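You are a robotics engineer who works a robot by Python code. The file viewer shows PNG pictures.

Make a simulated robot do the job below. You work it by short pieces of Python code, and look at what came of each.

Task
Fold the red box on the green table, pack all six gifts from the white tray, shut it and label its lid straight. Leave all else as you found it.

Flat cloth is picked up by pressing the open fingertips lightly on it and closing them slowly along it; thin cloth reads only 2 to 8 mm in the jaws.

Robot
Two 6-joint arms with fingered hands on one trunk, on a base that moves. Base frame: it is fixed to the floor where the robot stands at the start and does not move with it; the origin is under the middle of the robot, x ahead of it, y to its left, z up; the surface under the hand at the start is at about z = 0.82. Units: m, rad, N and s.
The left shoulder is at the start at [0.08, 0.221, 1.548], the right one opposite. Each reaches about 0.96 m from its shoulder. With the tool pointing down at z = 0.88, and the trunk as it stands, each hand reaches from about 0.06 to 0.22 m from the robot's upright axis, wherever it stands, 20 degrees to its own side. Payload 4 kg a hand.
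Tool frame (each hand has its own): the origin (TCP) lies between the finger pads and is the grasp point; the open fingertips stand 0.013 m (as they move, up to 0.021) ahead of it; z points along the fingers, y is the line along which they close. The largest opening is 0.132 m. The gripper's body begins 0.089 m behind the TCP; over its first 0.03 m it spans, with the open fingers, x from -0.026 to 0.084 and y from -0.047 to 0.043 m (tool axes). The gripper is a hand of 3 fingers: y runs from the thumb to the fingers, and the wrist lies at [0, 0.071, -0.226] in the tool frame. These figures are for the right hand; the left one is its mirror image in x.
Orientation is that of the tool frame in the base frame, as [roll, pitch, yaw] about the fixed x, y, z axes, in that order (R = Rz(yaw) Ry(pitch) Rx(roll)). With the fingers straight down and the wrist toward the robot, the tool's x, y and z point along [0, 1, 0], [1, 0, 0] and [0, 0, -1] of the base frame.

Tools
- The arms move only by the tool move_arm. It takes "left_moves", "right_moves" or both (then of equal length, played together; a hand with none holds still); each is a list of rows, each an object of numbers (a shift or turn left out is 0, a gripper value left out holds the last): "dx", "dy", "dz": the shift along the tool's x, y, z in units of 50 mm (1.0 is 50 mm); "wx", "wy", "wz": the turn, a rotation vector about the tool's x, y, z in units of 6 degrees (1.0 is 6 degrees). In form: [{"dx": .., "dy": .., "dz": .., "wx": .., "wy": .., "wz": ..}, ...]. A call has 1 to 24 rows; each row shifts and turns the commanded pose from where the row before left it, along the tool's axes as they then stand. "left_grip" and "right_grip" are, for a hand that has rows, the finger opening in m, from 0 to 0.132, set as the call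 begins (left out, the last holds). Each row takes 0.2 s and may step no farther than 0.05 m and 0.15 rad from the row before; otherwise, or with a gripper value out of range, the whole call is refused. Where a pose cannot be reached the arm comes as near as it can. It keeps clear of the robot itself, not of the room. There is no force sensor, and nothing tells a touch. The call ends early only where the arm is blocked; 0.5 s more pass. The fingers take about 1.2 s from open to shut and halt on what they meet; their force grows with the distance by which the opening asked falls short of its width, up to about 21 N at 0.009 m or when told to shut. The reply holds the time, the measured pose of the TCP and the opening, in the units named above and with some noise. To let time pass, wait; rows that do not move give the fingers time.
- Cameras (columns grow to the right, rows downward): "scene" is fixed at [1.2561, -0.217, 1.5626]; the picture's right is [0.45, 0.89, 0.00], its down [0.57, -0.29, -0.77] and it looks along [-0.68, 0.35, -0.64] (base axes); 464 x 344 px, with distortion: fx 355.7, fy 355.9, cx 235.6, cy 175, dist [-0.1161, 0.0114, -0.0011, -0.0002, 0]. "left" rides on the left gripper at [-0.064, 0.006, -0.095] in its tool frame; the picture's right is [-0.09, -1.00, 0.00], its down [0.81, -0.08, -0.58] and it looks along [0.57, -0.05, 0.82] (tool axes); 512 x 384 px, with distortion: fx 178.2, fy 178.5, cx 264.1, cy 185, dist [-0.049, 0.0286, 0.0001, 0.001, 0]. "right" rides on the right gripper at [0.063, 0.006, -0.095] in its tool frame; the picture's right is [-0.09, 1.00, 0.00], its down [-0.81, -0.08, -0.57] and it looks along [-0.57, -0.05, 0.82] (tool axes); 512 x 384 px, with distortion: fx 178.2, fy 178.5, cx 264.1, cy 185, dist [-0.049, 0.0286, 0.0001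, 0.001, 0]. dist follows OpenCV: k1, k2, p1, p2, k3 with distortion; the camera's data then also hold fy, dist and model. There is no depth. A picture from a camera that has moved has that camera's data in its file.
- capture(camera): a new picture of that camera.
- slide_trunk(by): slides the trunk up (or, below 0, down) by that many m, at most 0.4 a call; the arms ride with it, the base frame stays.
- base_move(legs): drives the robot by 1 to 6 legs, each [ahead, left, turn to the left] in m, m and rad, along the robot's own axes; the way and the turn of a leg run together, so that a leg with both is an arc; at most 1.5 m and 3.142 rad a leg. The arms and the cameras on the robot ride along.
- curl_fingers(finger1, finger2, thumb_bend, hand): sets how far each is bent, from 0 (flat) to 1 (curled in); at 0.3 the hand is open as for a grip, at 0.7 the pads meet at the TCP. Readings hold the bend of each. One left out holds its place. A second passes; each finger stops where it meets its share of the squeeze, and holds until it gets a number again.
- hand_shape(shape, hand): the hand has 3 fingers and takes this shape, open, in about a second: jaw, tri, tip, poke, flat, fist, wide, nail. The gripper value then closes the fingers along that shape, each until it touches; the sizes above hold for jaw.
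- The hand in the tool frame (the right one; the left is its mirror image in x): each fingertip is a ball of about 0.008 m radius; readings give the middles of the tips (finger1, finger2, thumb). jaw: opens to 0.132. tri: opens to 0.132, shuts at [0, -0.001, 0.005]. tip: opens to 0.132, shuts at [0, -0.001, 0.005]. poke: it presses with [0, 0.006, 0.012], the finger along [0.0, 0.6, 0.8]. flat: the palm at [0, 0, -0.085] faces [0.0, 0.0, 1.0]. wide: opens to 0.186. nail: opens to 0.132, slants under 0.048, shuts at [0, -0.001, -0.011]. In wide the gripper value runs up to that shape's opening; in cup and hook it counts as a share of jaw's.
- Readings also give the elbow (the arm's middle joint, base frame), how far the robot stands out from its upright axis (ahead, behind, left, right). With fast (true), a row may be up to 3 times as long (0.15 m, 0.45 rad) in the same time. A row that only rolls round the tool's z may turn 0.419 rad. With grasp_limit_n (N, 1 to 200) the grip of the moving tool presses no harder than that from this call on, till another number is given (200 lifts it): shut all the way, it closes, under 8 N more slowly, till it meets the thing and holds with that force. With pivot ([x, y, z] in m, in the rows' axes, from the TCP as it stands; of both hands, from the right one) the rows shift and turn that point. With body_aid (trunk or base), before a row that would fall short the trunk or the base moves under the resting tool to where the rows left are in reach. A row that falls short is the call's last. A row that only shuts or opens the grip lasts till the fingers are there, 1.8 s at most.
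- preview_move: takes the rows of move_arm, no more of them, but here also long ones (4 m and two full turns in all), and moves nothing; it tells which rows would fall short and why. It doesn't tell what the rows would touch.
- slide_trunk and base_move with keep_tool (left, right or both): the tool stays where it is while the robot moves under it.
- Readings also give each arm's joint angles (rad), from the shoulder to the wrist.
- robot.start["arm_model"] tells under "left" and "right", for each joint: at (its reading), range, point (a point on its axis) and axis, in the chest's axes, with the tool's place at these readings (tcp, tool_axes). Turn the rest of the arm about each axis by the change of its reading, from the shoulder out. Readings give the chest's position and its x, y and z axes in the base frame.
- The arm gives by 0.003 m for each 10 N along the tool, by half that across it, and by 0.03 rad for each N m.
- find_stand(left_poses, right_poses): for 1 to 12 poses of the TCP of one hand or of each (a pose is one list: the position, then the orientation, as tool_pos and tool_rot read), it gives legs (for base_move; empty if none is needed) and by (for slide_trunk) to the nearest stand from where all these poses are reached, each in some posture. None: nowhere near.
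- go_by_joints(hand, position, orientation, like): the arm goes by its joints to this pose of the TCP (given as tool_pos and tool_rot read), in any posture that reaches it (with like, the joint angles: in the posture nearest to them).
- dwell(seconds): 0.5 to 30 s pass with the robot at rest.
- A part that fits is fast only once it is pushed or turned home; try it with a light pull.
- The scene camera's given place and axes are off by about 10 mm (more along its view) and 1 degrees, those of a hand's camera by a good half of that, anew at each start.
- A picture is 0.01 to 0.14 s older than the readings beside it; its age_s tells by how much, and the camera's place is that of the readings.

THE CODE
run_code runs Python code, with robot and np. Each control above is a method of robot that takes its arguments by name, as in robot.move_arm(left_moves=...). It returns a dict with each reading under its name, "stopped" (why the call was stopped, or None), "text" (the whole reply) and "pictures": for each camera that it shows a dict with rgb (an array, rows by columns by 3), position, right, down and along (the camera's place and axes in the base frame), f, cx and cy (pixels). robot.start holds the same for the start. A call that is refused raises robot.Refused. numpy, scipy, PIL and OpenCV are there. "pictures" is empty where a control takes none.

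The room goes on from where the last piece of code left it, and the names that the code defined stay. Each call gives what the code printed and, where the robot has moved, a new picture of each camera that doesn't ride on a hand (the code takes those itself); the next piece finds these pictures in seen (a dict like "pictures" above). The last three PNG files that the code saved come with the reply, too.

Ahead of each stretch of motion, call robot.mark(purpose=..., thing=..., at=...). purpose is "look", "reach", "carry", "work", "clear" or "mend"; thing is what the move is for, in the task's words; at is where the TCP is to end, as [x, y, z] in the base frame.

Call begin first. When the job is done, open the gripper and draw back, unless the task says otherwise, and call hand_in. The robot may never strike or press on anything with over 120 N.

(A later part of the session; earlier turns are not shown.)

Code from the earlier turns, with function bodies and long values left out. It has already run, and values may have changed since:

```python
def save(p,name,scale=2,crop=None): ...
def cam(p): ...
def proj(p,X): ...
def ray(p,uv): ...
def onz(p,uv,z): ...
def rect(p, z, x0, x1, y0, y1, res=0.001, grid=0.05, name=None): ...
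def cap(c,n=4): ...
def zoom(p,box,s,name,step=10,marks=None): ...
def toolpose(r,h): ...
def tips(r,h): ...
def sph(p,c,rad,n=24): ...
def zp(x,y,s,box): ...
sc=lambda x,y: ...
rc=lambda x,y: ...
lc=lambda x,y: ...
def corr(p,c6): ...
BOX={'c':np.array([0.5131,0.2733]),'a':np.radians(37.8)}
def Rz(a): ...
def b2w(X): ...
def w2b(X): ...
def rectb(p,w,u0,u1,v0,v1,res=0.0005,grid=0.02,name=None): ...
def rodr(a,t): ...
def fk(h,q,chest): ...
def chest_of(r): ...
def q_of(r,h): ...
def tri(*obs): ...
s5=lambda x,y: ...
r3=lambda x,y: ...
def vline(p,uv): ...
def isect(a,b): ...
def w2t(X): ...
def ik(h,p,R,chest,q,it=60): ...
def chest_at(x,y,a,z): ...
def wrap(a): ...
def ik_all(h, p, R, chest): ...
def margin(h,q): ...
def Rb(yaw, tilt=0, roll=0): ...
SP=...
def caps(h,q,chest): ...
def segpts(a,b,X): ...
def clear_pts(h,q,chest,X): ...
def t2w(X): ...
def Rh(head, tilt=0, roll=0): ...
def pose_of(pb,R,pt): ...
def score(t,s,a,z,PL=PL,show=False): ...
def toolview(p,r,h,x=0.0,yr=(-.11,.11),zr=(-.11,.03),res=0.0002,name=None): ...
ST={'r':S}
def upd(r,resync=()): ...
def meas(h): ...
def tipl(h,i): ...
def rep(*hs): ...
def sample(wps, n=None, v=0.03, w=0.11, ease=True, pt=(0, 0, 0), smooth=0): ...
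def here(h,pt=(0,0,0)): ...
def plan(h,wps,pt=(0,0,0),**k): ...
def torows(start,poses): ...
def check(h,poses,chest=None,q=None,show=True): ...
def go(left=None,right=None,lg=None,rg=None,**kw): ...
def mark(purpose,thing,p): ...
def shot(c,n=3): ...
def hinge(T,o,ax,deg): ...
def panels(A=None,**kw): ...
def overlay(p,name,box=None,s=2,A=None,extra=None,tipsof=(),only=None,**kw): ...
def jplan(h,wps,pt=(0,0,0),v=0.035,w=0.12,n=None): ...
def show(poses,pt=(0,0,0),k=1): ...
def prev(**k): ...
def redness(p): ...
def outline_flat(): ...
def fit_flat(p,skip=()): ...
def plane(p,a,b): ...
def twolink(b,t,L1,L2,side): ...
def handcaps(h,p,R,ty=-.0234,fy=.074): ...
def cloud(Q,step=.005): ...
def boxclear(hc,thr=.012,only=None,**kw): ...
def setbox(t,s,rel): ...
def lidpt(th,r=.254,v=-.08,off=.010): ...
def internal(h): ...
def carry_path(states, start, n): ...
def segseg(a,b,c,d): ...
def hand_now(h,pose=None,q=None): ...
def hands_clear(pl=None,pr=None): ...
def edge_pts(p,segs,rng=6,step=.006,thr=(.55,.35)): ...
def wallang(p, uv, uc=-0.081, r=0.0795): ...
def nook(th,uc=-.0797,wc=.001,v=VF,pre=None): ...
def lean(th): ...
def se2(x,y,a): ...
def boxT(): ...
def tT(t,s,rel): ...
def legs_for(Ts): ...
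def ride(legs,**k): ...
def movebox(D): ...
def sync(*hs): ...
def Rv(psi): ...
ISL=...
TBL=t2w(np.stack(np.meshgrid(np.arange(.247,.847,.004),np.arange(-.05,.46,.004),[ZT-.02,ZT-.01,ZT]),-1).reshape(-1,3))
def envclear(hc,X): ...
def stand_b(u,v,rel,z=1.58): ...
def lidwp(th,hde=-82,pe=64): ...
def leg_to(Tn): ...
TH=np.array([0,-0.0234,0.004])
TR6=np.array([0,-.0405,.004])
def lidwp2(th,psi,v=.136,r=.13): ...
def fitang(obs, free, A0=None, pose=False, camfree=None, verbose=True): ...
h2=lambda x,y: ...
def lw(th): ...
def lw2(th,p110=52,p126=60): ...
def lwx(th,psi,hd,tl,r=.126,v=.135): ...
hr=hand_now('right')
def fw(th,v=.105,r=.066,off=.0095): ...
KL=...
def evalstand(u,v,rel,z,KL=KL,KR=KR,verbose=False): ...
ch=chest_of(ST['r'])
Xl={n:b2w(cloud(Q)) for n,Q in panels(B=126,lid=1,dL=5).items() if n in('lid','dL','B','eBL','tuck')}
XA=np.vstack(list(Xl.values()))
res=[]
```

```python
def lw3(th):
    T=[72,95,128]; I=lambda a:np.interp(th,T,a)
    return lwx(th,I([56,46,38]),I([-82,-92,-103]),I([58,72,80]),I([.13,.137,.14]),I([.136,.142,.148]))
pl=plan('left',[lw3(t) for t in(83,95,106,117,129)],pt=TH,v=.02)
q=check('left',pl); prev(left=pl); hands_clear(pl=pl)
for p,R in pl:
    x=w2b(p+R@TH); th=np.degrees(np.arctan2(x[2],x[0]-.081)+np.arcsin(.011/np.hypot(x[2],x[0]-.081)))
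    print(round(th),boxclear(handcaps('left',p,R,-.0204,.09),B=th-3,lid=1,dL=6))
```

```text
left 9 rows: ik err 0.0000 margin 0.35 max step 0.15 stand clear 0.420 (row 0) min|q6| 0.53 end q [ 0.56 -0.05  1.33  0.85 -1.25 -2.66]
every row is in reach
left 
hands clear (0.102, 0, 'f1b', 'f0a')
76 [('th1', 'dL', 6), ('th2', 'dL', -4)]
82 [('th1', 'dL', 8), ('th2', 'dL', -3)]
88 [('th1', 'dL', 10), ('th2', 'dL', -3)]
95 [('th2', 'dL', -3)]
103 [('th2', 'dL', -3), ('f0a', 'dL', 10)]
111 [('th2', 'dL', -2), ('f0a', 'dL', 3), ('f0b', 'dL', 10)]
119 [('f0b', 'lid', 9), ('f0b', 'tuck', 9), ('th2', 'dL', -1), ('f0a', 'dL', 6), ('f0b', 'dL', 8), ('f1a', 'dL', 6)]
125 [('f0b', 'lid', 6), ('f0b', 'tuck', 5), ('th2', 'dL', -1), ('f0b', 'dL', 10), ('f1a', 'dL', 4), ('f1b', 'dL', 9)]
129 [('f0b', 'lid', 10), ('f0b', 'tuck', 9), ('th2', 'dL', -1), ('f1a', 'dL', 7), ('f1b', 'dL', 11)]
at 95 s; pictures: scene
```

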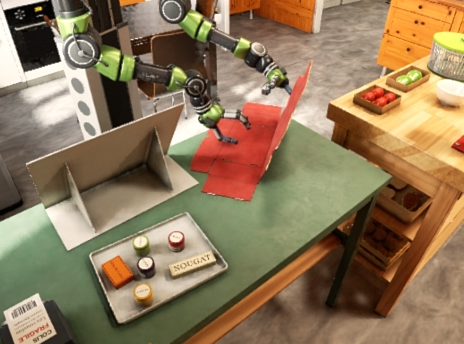

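```python
mark('work','back wall of the red box',pl[-1][0])
r=go(left=pl); rep()
Sa=shot('scene'); Ra=shot('right'); La=shot('left')
overlay(Sa,'s.png',(160,40,340,220),5,B=124,lid=1,dL=8); overlay(Ra,'r.png',None,2,B=124,lid=1,dL=8); overlay(La,'l.png',None,2,B=124,lid=1,dL=8)
```

```text
left tcp(box) [-11.  149.2 137.1] err [2.2 1.3 1.7] [-0.1  0.1 -0. ] open 0.0964 bend [0.14, 0.14, 0.64] q [ 0.56 -0.06  1.35  0.84 -1.26 -2.65]
    tips(box) [[-76.5, 139.7, 198.3], [-59.6, 133.9, 212.1], [3.2, 147.6, 120.0]] local [[-11.6, 89.4, -3.0], [11.0, 90.0, -2.3], [1.0, -21.6, 5.2]]
right tcp(box) [-24.8 -14.7  49.4] err [2.3 0.5 8.4] [-0.1  0.   0.1] open 0.0639 bend [0.51, 0.51, 0.51] q [-0.73 -0.1   1.32 -0.13 -0.93  0.41]
    tips(box) [[-1.4, 2.2, 81.1], [2.2, -22.4, 80.9], [-42.5, -18.4, 12.2]] local [[12.4, 40.7, 5.2], [-12.5, 40.0, 4.7], [-0.3, -41.1, 4.4]]
t 97.2 chest [0.0002, -0.0255, 1.5801] base [0.0002, -0.0257, 0.628]
at 97 s; pictures: scene, s.png, r.png, l.png
```

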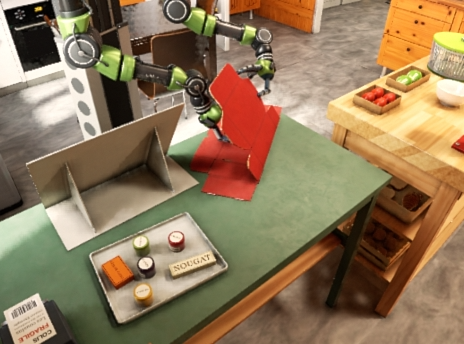

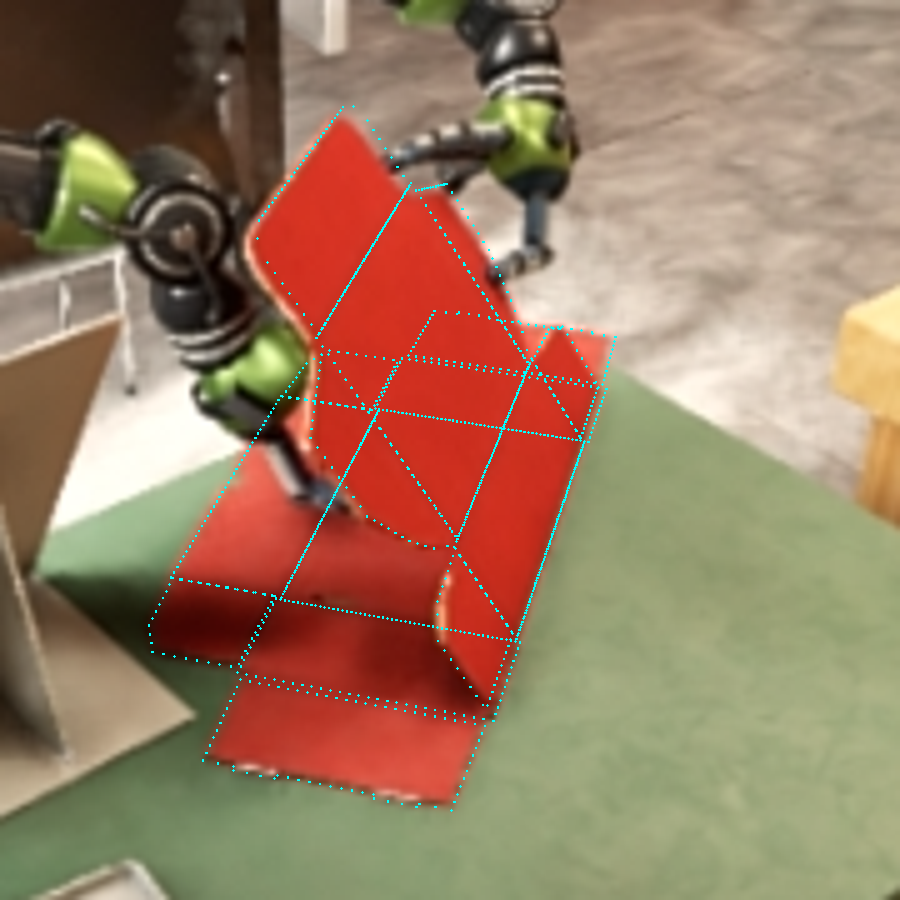

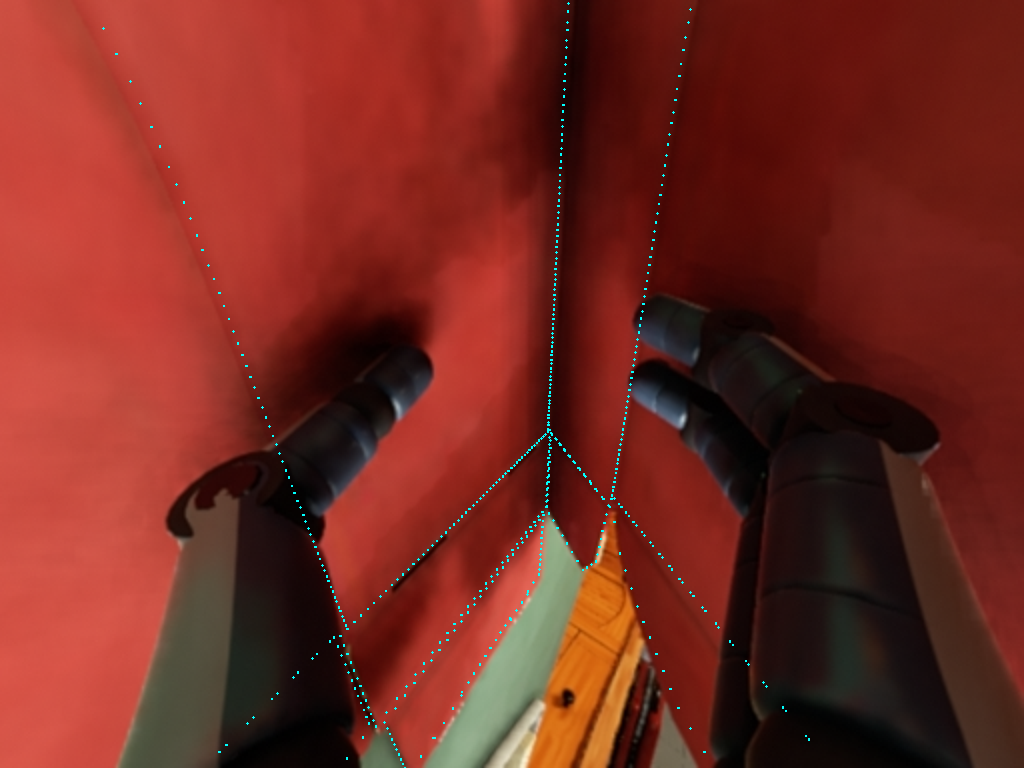

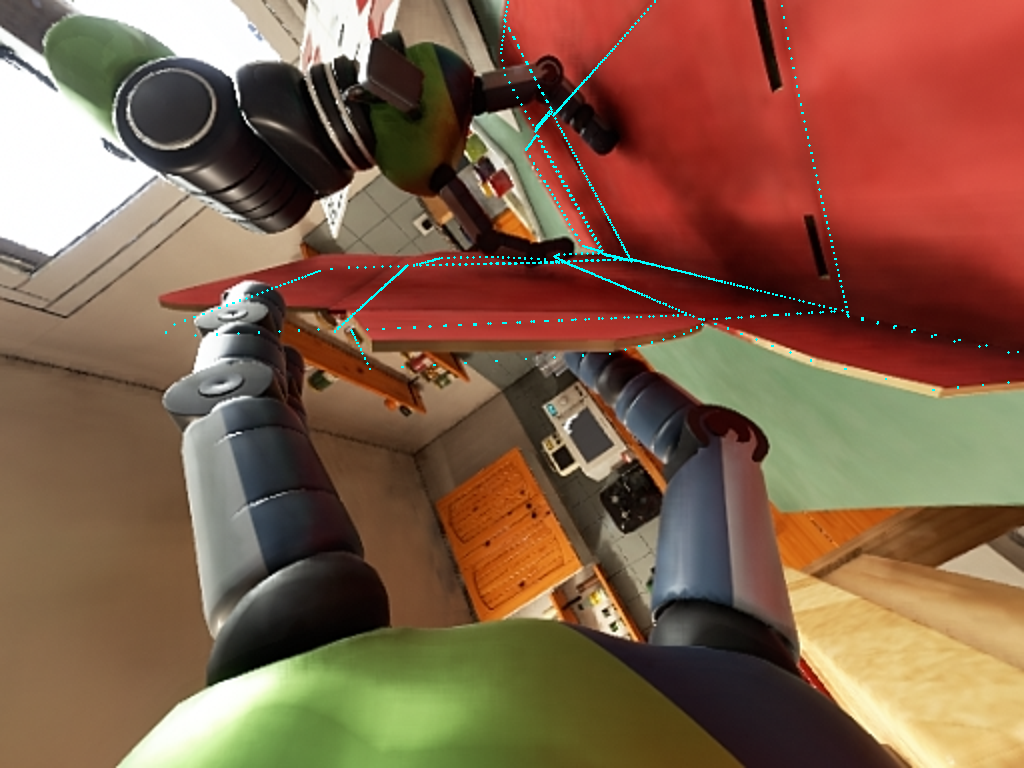

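```python
upd(robot.dwell(seconds=2.0))
pl=plan('left',[lwx(t,38-(129-t)*.0,-100,78,.14,.148) for t in(117,106,95,84)],pt=TH,v=.025)
q=check('left',pl); prev(left=pl)
mark('work','back wall of the red box',pl[-1][0])
r=go(left=pl); rep()
Sa=shot('scene'); Ra=shot('right'); La=shot('left')
overlay(Sa,'s.png',(160,40,340,220),5,B=81,lid=1,dL=3); overlay(Ra,'r.png',None,2,B=81,lid=1,dL=3); overlay(La,'l.png',None,2,B=81,lid=1,dL=3)
```

```text
left 6 rows: ik err 0.0000 margin 0.38 max step 0.08 stand clear 0.423 (row 2) min|q6| 1.16 end q [ 0.48  0.17  1.12  0.85 -1.16 -2.55]
every row is in reach
left 
left tcp(box) [ 93.6 146.  155.9] err [ 1.7 -1.1 -1.8] [ 0.3  0.  -0.2] open 0.0955 bend [0.14, 0.14, 0.64] q [ 0.47  0.16  1.15  0.85 -1.16 -2.54]
    tips(box) [[28.2, 132.4, 216.5], [45.3, 127.6, 230.5], [104.6, 145.9, 140.9]] local [[-11.6, 89.4, -3.0], [11.0, 90.0, -2.3], [-0.5, -18.2, 4.1]]
right tcp(box) [-24.7 -14.6  49.6] err [2.4 0.6 8.6] [-0.   0.2  0.2] open 0.064 bend [0.51, 0.51, 0.51] q [-0.73 -0.1   1.32 -0.13 -0.93  0.41]
    tips(box) [[-1.3, 2.3, 81.2], [2.4, -22.3, 81.0], [-42.6, -18.3, 12.5]] local [[12.4, 40.7, 5.2], [-12.5, 40.0, 4.7], [-0.3, -41.1, 4.4]]
t 100.9 chest [0.0006, -0.0254, 1.5787] base [0.0002, -0.0258, 0.628]
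at 101 s; pictures: scene, s.png, r.png, l.png
```

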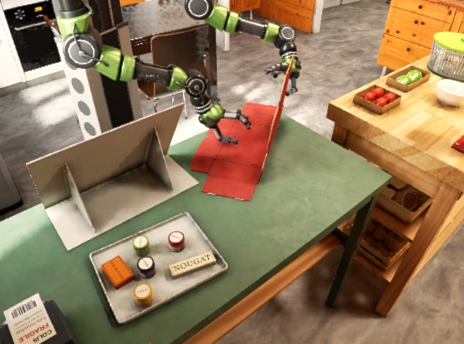

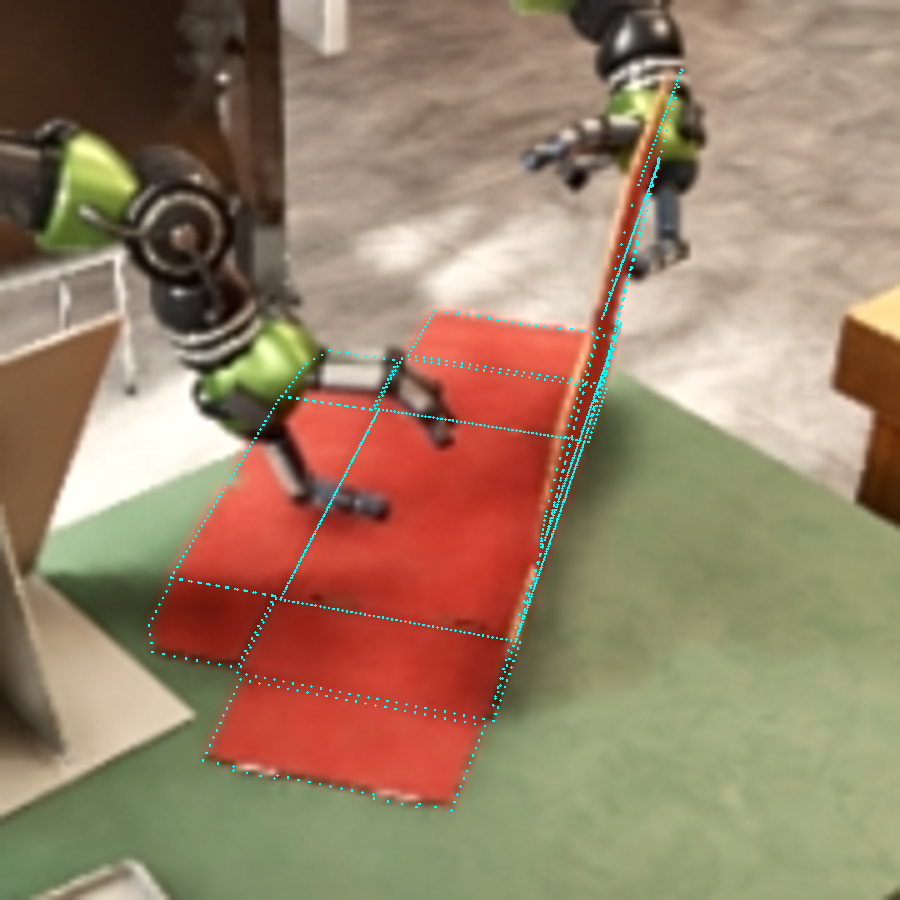

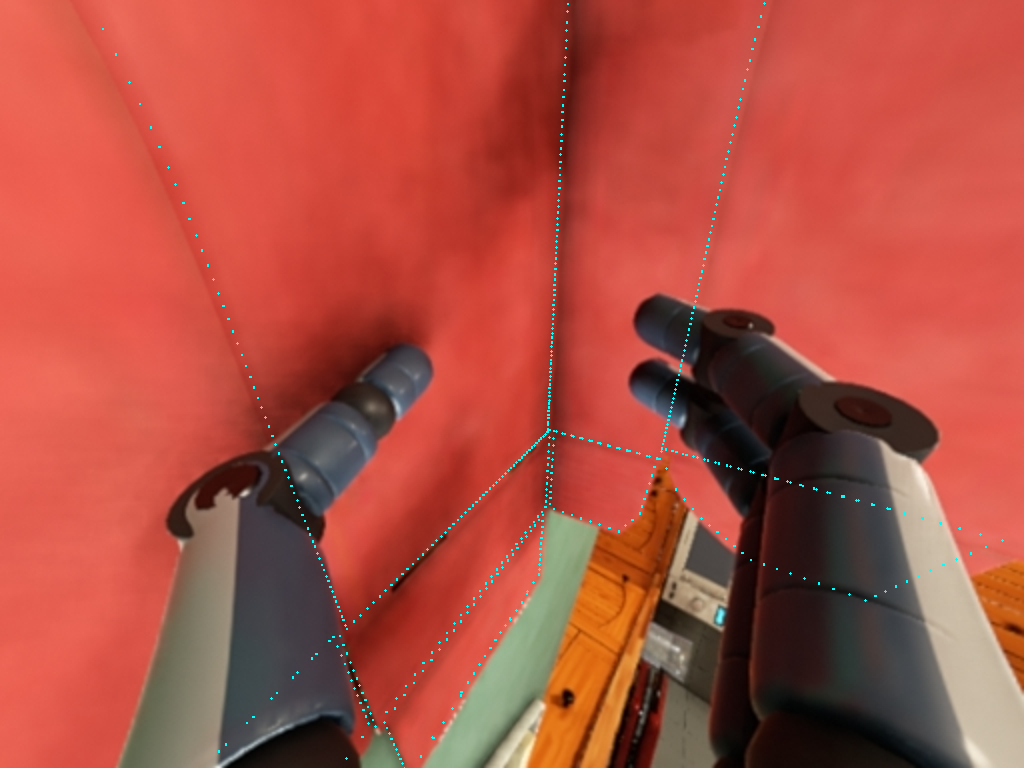

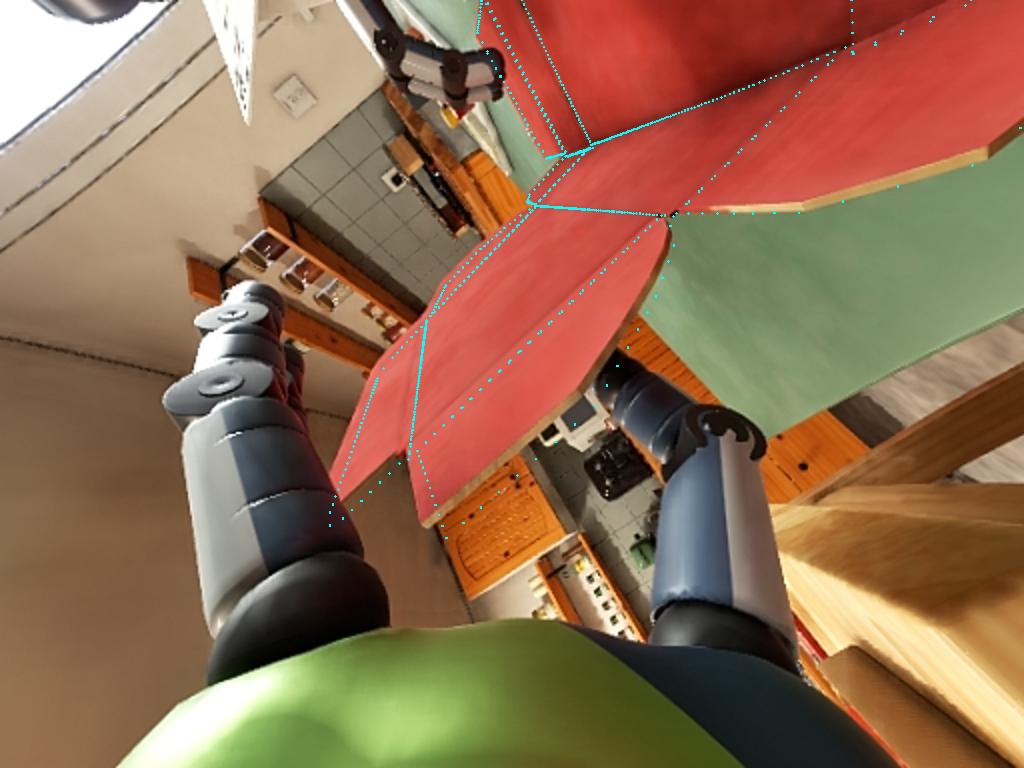

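```python
pl=plan('left',[lwx(t,38,-100,78,.14,.148) for t in(76,68)],pt=TH,v=.015)
q=check('left',pl); prev(left=pl)
mark('work','back wall of the red box',pl[-1][0])
r=go(left=pl); rep('left')
Sa=shot('scene'); Ra=shot('right'); La=shot('left')
overlay(Sa,'s.png',(160,40,340,220),5,B=70,lid=1,dL=3); overlay(Ra,'r.png',None,2,B=70,lid=1,dL=3); overlay(La,'l.png',None,2,B=70,lid=1,dL=3,tipsof=['left'])
```

```text
left 5 rows: ik err 0.0000 margin 0.39 max step 0.06 stand clear 0.426 (row 0) min|q6| 1.09 end q [ 0.46  0.31  0.9   0.89 -1.09 -2.61]
every row is in reach
left 
left tcp(box) [129.7 147.7 145.1] err [ 0.8  0.6 -0.2] [0.3 0.1 0. ] open 0.0955 bend [0.14, 0.14, 0.64] q [ 0.45  0.3   0.92  0.88 -1.09 -2.6 ]
    tips(box) [[64.4, 133.9, 205.8], [81.6, 129.1, 219.7], [140.7, 147.7, 130.1]] local [[-11.6, 89.4, -3.0], [11.0, 90.0, -2.3], [-0.5, -18.2, 4.1]]
t 102.4 chest [0.0006, -0.0252, 1.5787] base [0.0002, -0.0257, 0.628]
at 102 s; pictures: scene, s.png, r.png, l.png
```

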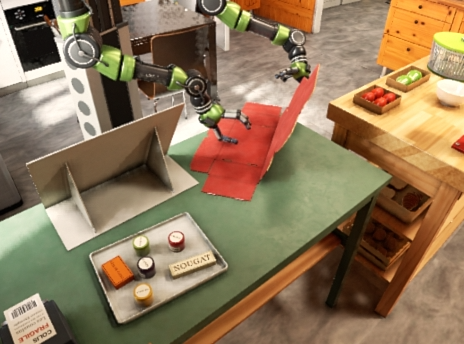

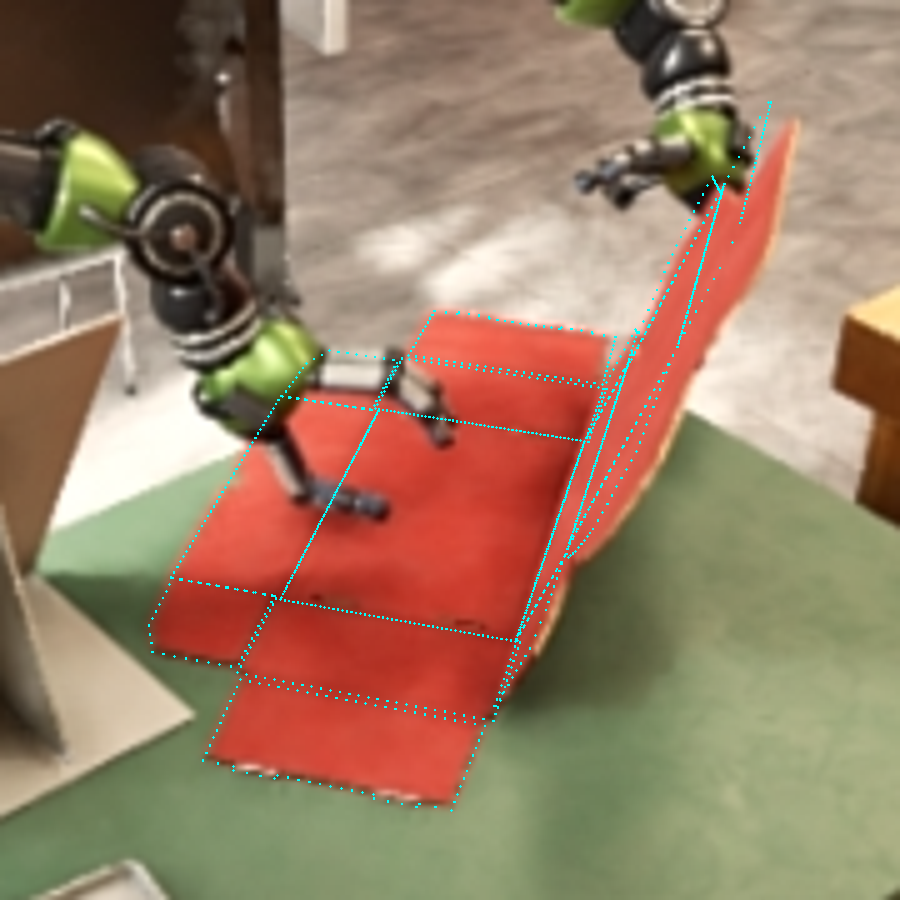

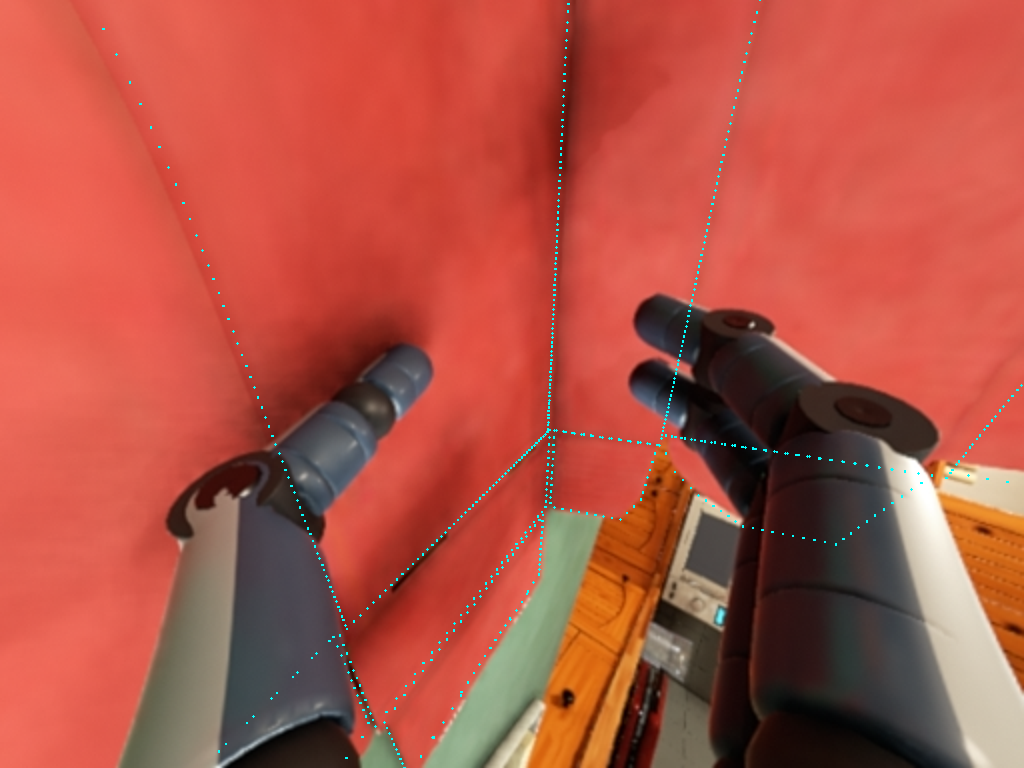

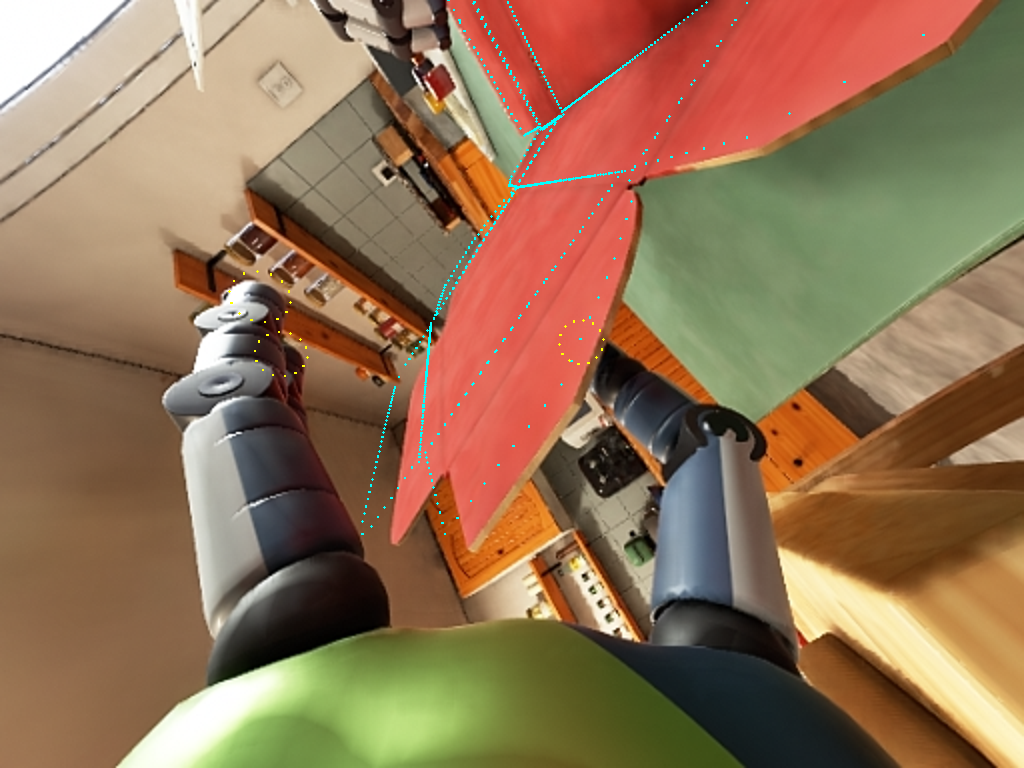

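```python
pl=plan('left',[lwx(t,ps,-100,tl,.14,.148) for t,ps,tl in((61,35,75),(54,32,72))],pt=TH,v=.015)
q=check('left',pl); prev(left=pl)
mark('work','back wall of the red box',pl[-1][0])
r=go(left=pl); rep('left')
Sa=shot('scene'); Ra=shot('right'); La=shot('left')
overlay(Sa,'s.png',(180,40,360,220),5,B=54,lid=0,dL=0); overlay(Ra,'r.png',None,2,B=54,lid=0,dL=0); overlay(La,'l.png',None,2,B=54,lid=0,dL=0,tipsof=['left'])
```

```text
left 4 rows: ik err 0.0000 margin 0.42 max step 0.05 stand clear 0.433 (row 0) min|q6| 1.00 end q [ 0.41  0.4   0.76  0.77 -1.   -2.49]
every row is in reach
left 
left tcp(box) [159.5 142.8 126.5] err [ 0.2 -1.8 -0.9] [ 0.1 -0.1  0.3] open 0.0955 bend [0.14, 0.14, 0.64] q [ 0.4   0.39  0.79  0.77 -1.   -2.47]
    tips(box) [[100.6, 120.1, 190.9], [119.2, 115.4, 203.0], [169.2, 144.7, 110.7]] local [[-11.6, 89.4, -3.0], [11.0, 90.0, -2.3], [-0.5, -18.2, 4.1]]
t 103.7 chest [0.0008, -0.0251, 1.5787] base [0.0002, -0.0257, 0.628]
at 104 s; pictures: scene, s.png, r.png, l.png
```

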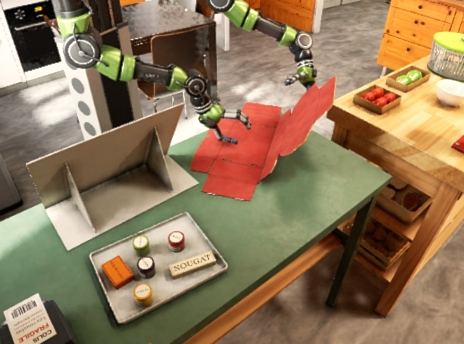

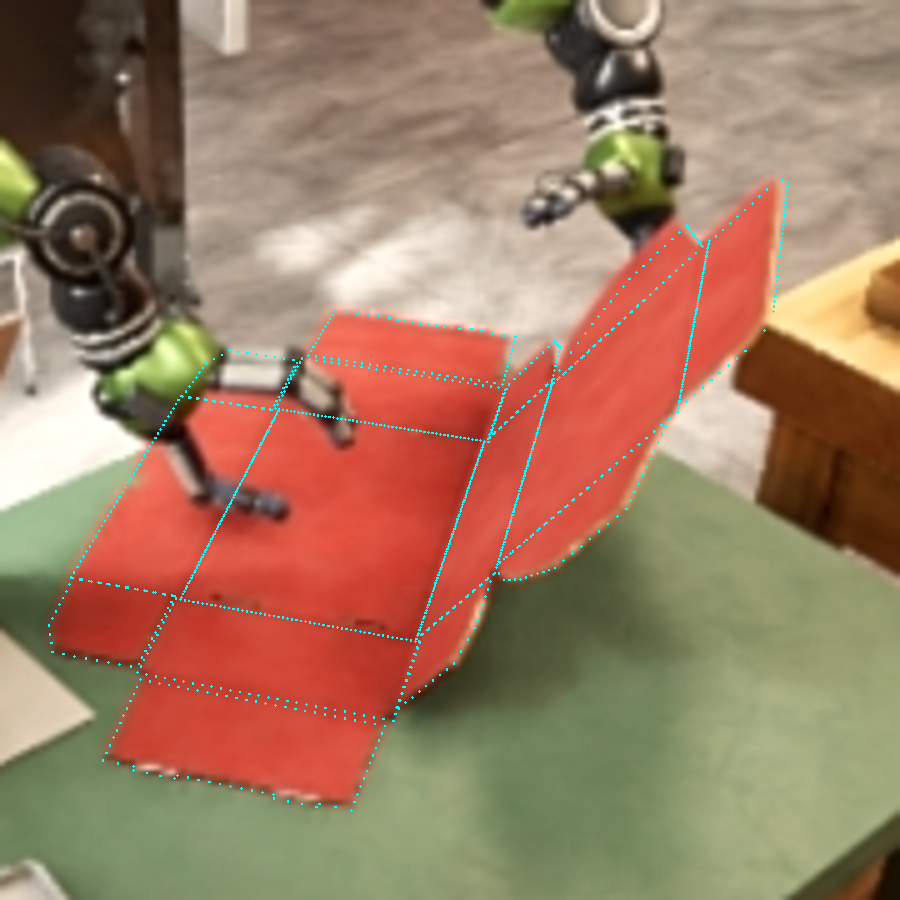

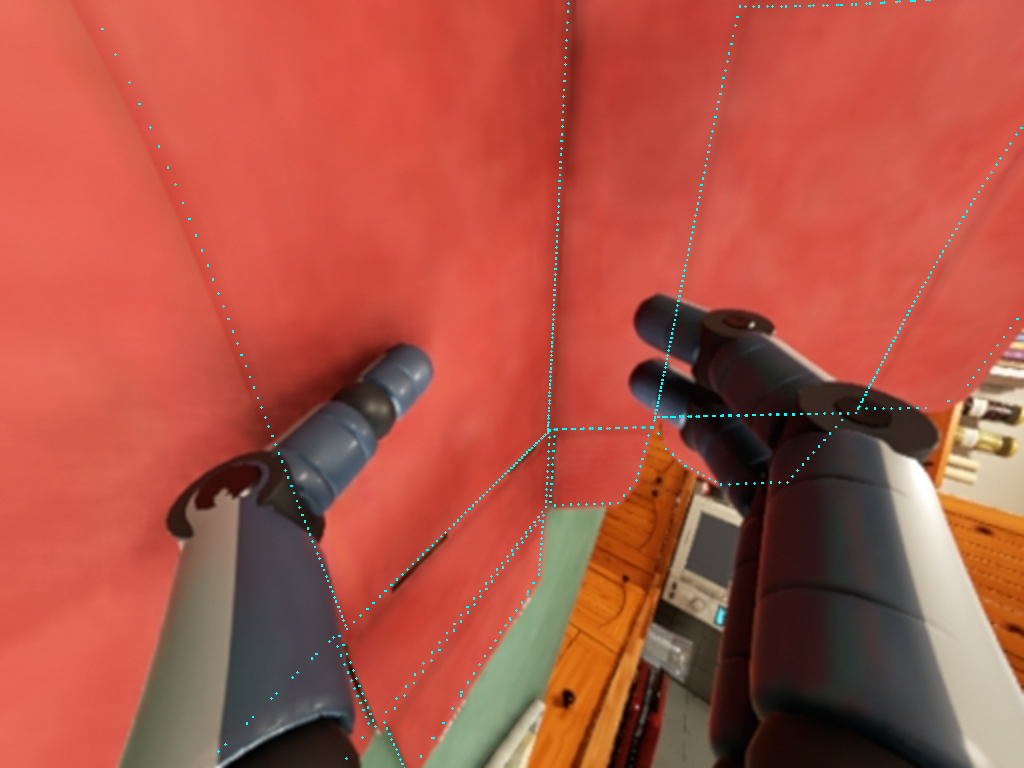

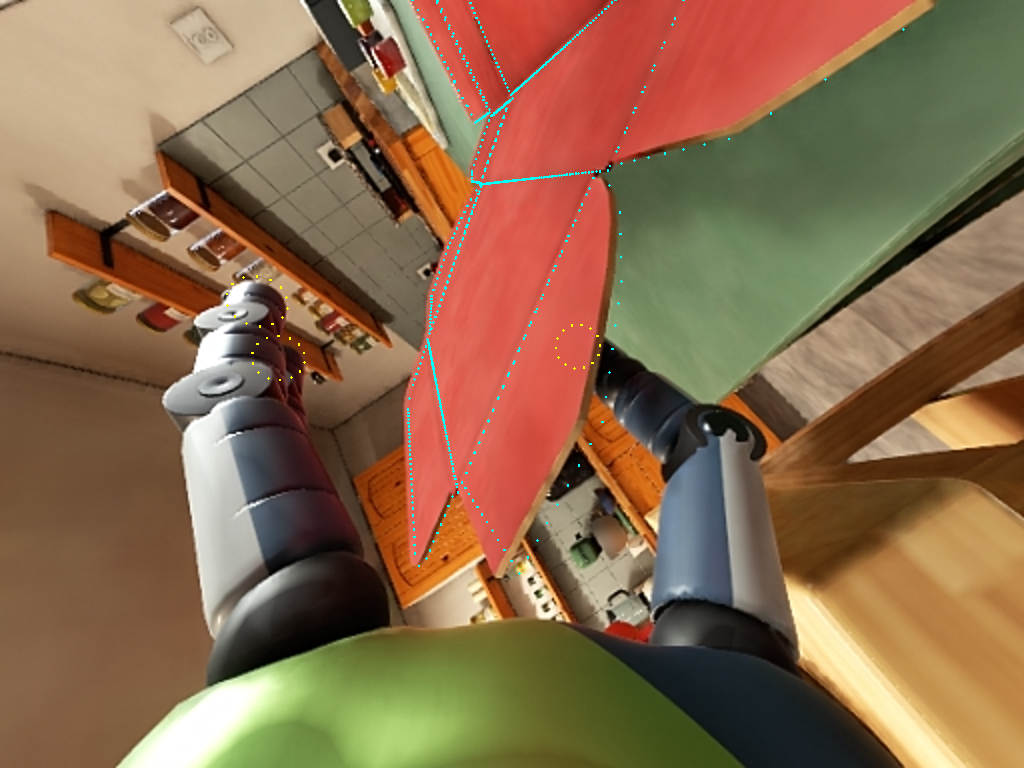

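```python
L54=La;S54=Sa
pl=plan('left',[lwx(t,ps,hd,tl,.14,.148) for t,ps,hd,tl in((46,27,-95,68),(38,22,-90,64),(30,16,-84,60))],pt=TH,v=.015)
q=check('left',pl); prev(left=pl)
hc=hand_now('left',pl[-1]); print(envclear(hc,ISL),envclear(hc,TBL))
mark('work','back wall of the red box',pl[-1][0])
r=go(left=pl); rep('left')
Sa=shot('scene'); Ra=shot('right'); La=shot('left')
overlay(Sa,'s.png',(180,40,360,220),5,B=35,lid=0,dL=0); overlay(Ra,'r.png',None,2,B=35,lid=0,dL=0); overlay(La,'l.png',None,2,B=35,lid=0,dL=0,tipsof=['left'])
```

```text
left 6 rows: ik err 0.0000 margin 0.38 max step 0.11 stand clear 0.434 (row 2) min|q6| 0.80 end q [ 0.33  0.57  0.41  0.55 -0.8  -1.99]
every row is in reach
left 
(0.045, 'th1') (0.055, 'th2')
left tcp(box) [202.6 139.3  82.7] err [ 0.1 -0.5 -0.4] [0.  0.3 0.1] open 0.0955 bend [0.14, 0.14, 0.64] q [ 0.33  0.54  0.48  0.53 -0.83 -1.96]
    tips(box) [[174.4, 96.1, 156.7], [196.1, 97.6, 163.0], [206.3, 144.8, 65.3]] local [[-11.6, 89.4, -3.0], [11.0, 90.0, -2.3], [-0.5, -18.2, 4.1]]
t 105.4 chest [0.0011, -0.025, 1.5787] base [0.0002, -0.0257, 0.628]
at 105 s; pictures: scene, s.png, r.png, l.png
```

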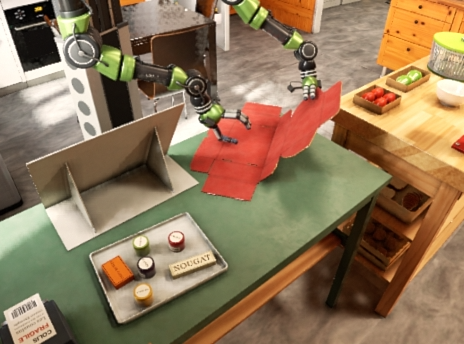

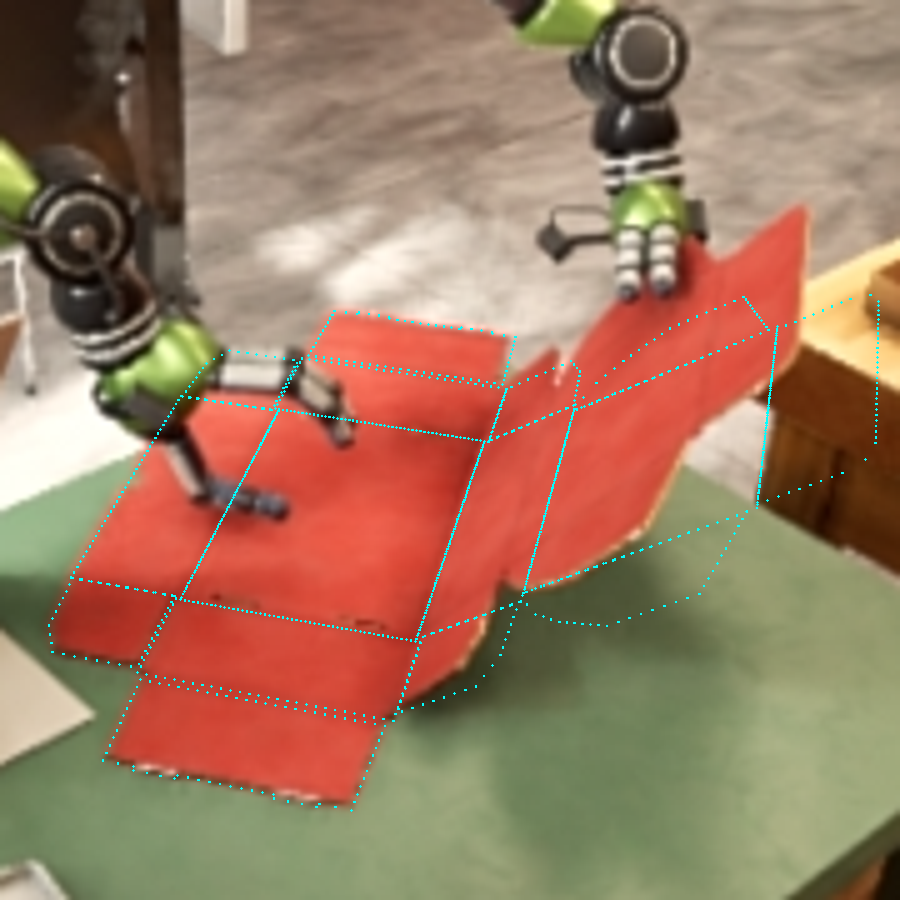

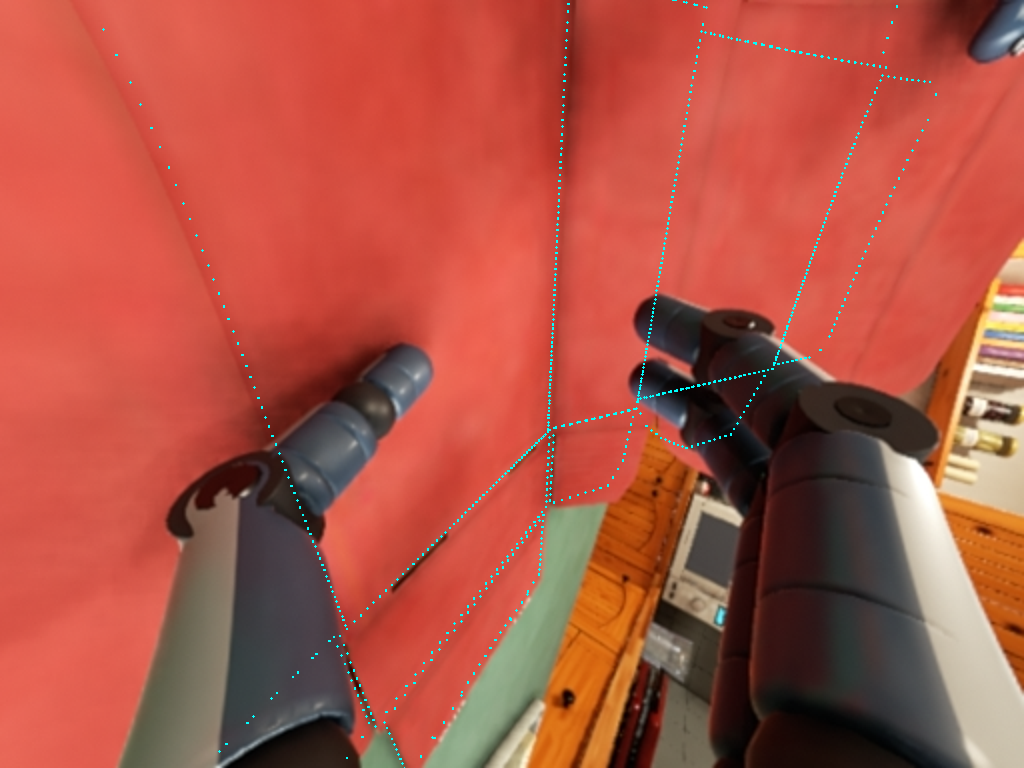

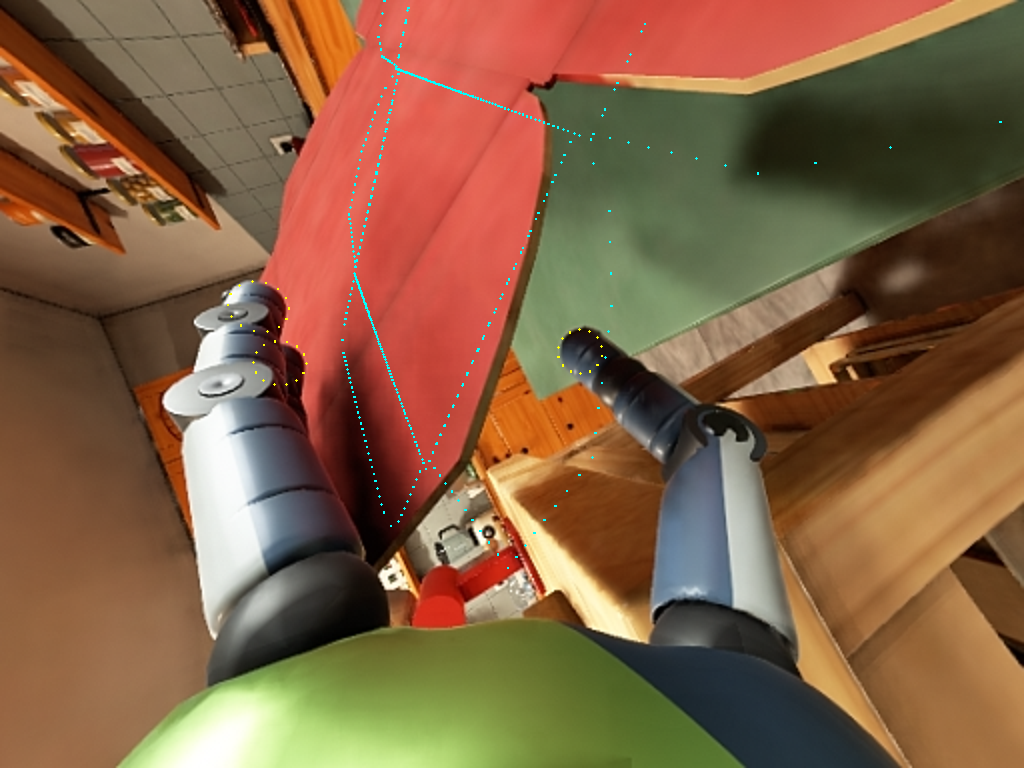

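```python
L30=La;S30=Sa;R30=Ra
overlay(Sa,'s.png',(240,70,350,190),8,B=50,lid=-1,dL=3); overlay(Ra,'r.png',None,2,B=50,lid=-1,dL=3); overlay(La,'l.png',None,2,B=50,lid=-1,dL=3,tipsof=['left'])
```

```text
at 105 s; pictures: s.png, r.png, l.png
```

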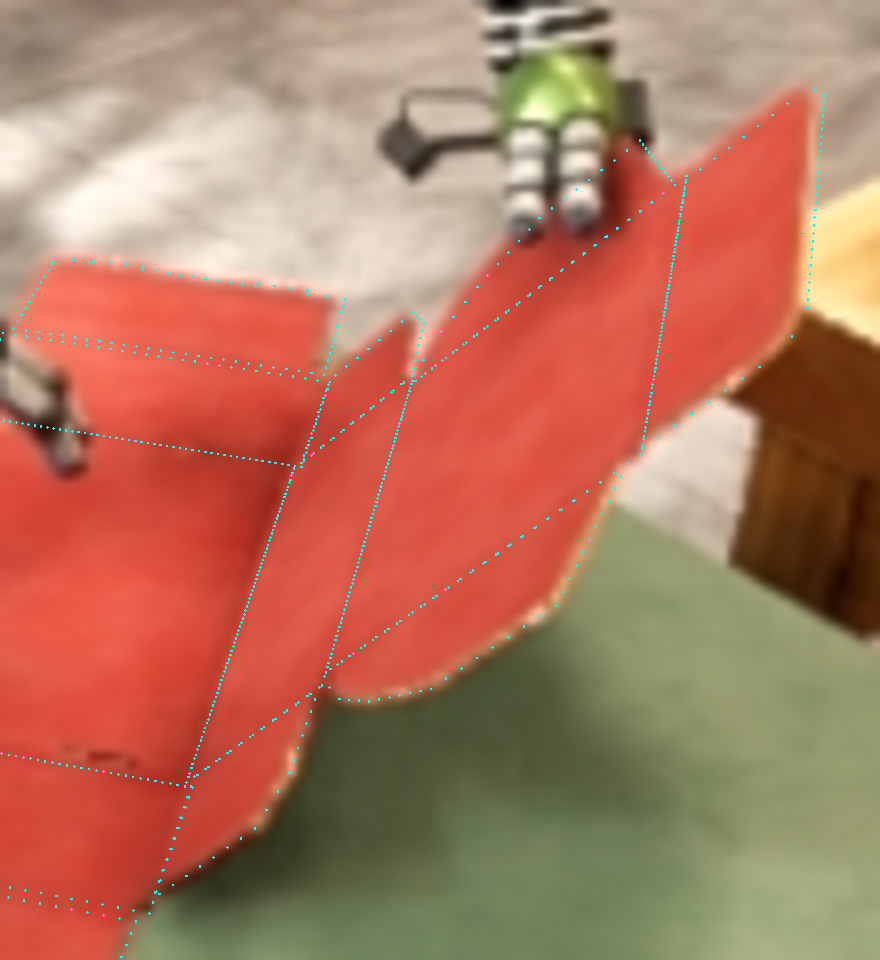

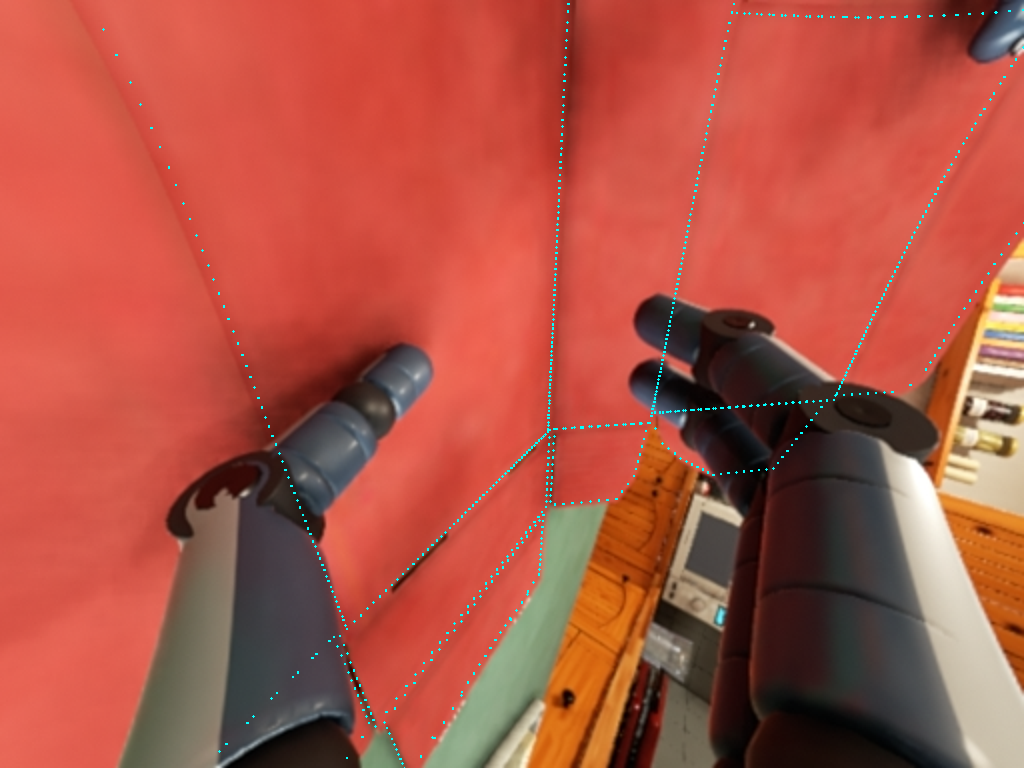

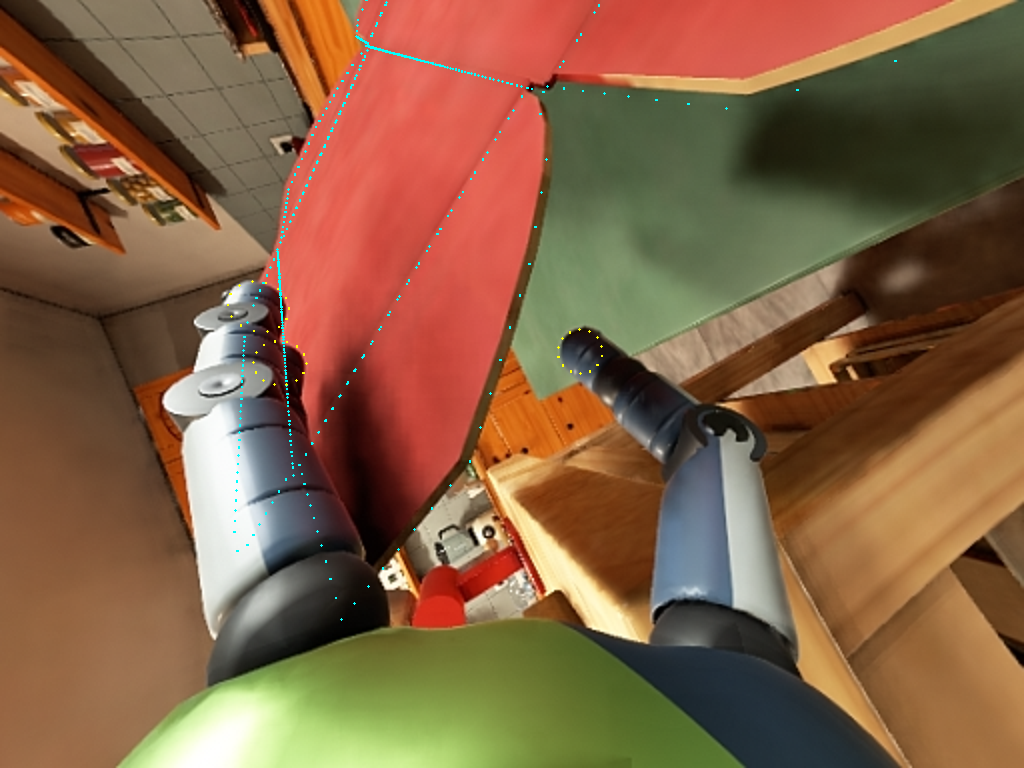

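```python
print(boxclear(handcaps('left',*meas('left'),-.0204,.09),thr=.02,B=51,lid=-1,dL=3))
import time
for i in range(2):
    t0=robot.capture(camera='scene')['clock']; print(t0)
```

```text
[('f0b', 'lid', 2), ('f1b', 'lid', 15), ('f0a', 'dL', -4), ('f0b', 'dL', 2), ('f1a', 'dL', 9), ('f1b', 'dL', 15), ('palm', 'dL', 18)]
Traceback (most recent call last):
  File "code87", line 5, in <module>
    t0=robot.capture(camera='scene')['clock']; print(t0)
       ~~~~~~~~~~~~~~~~~~~~~~~~~~~~~^^^^^^^^^
KeyError: 'clock'
at 105 s; pictures: none, as the robot has not moved
```

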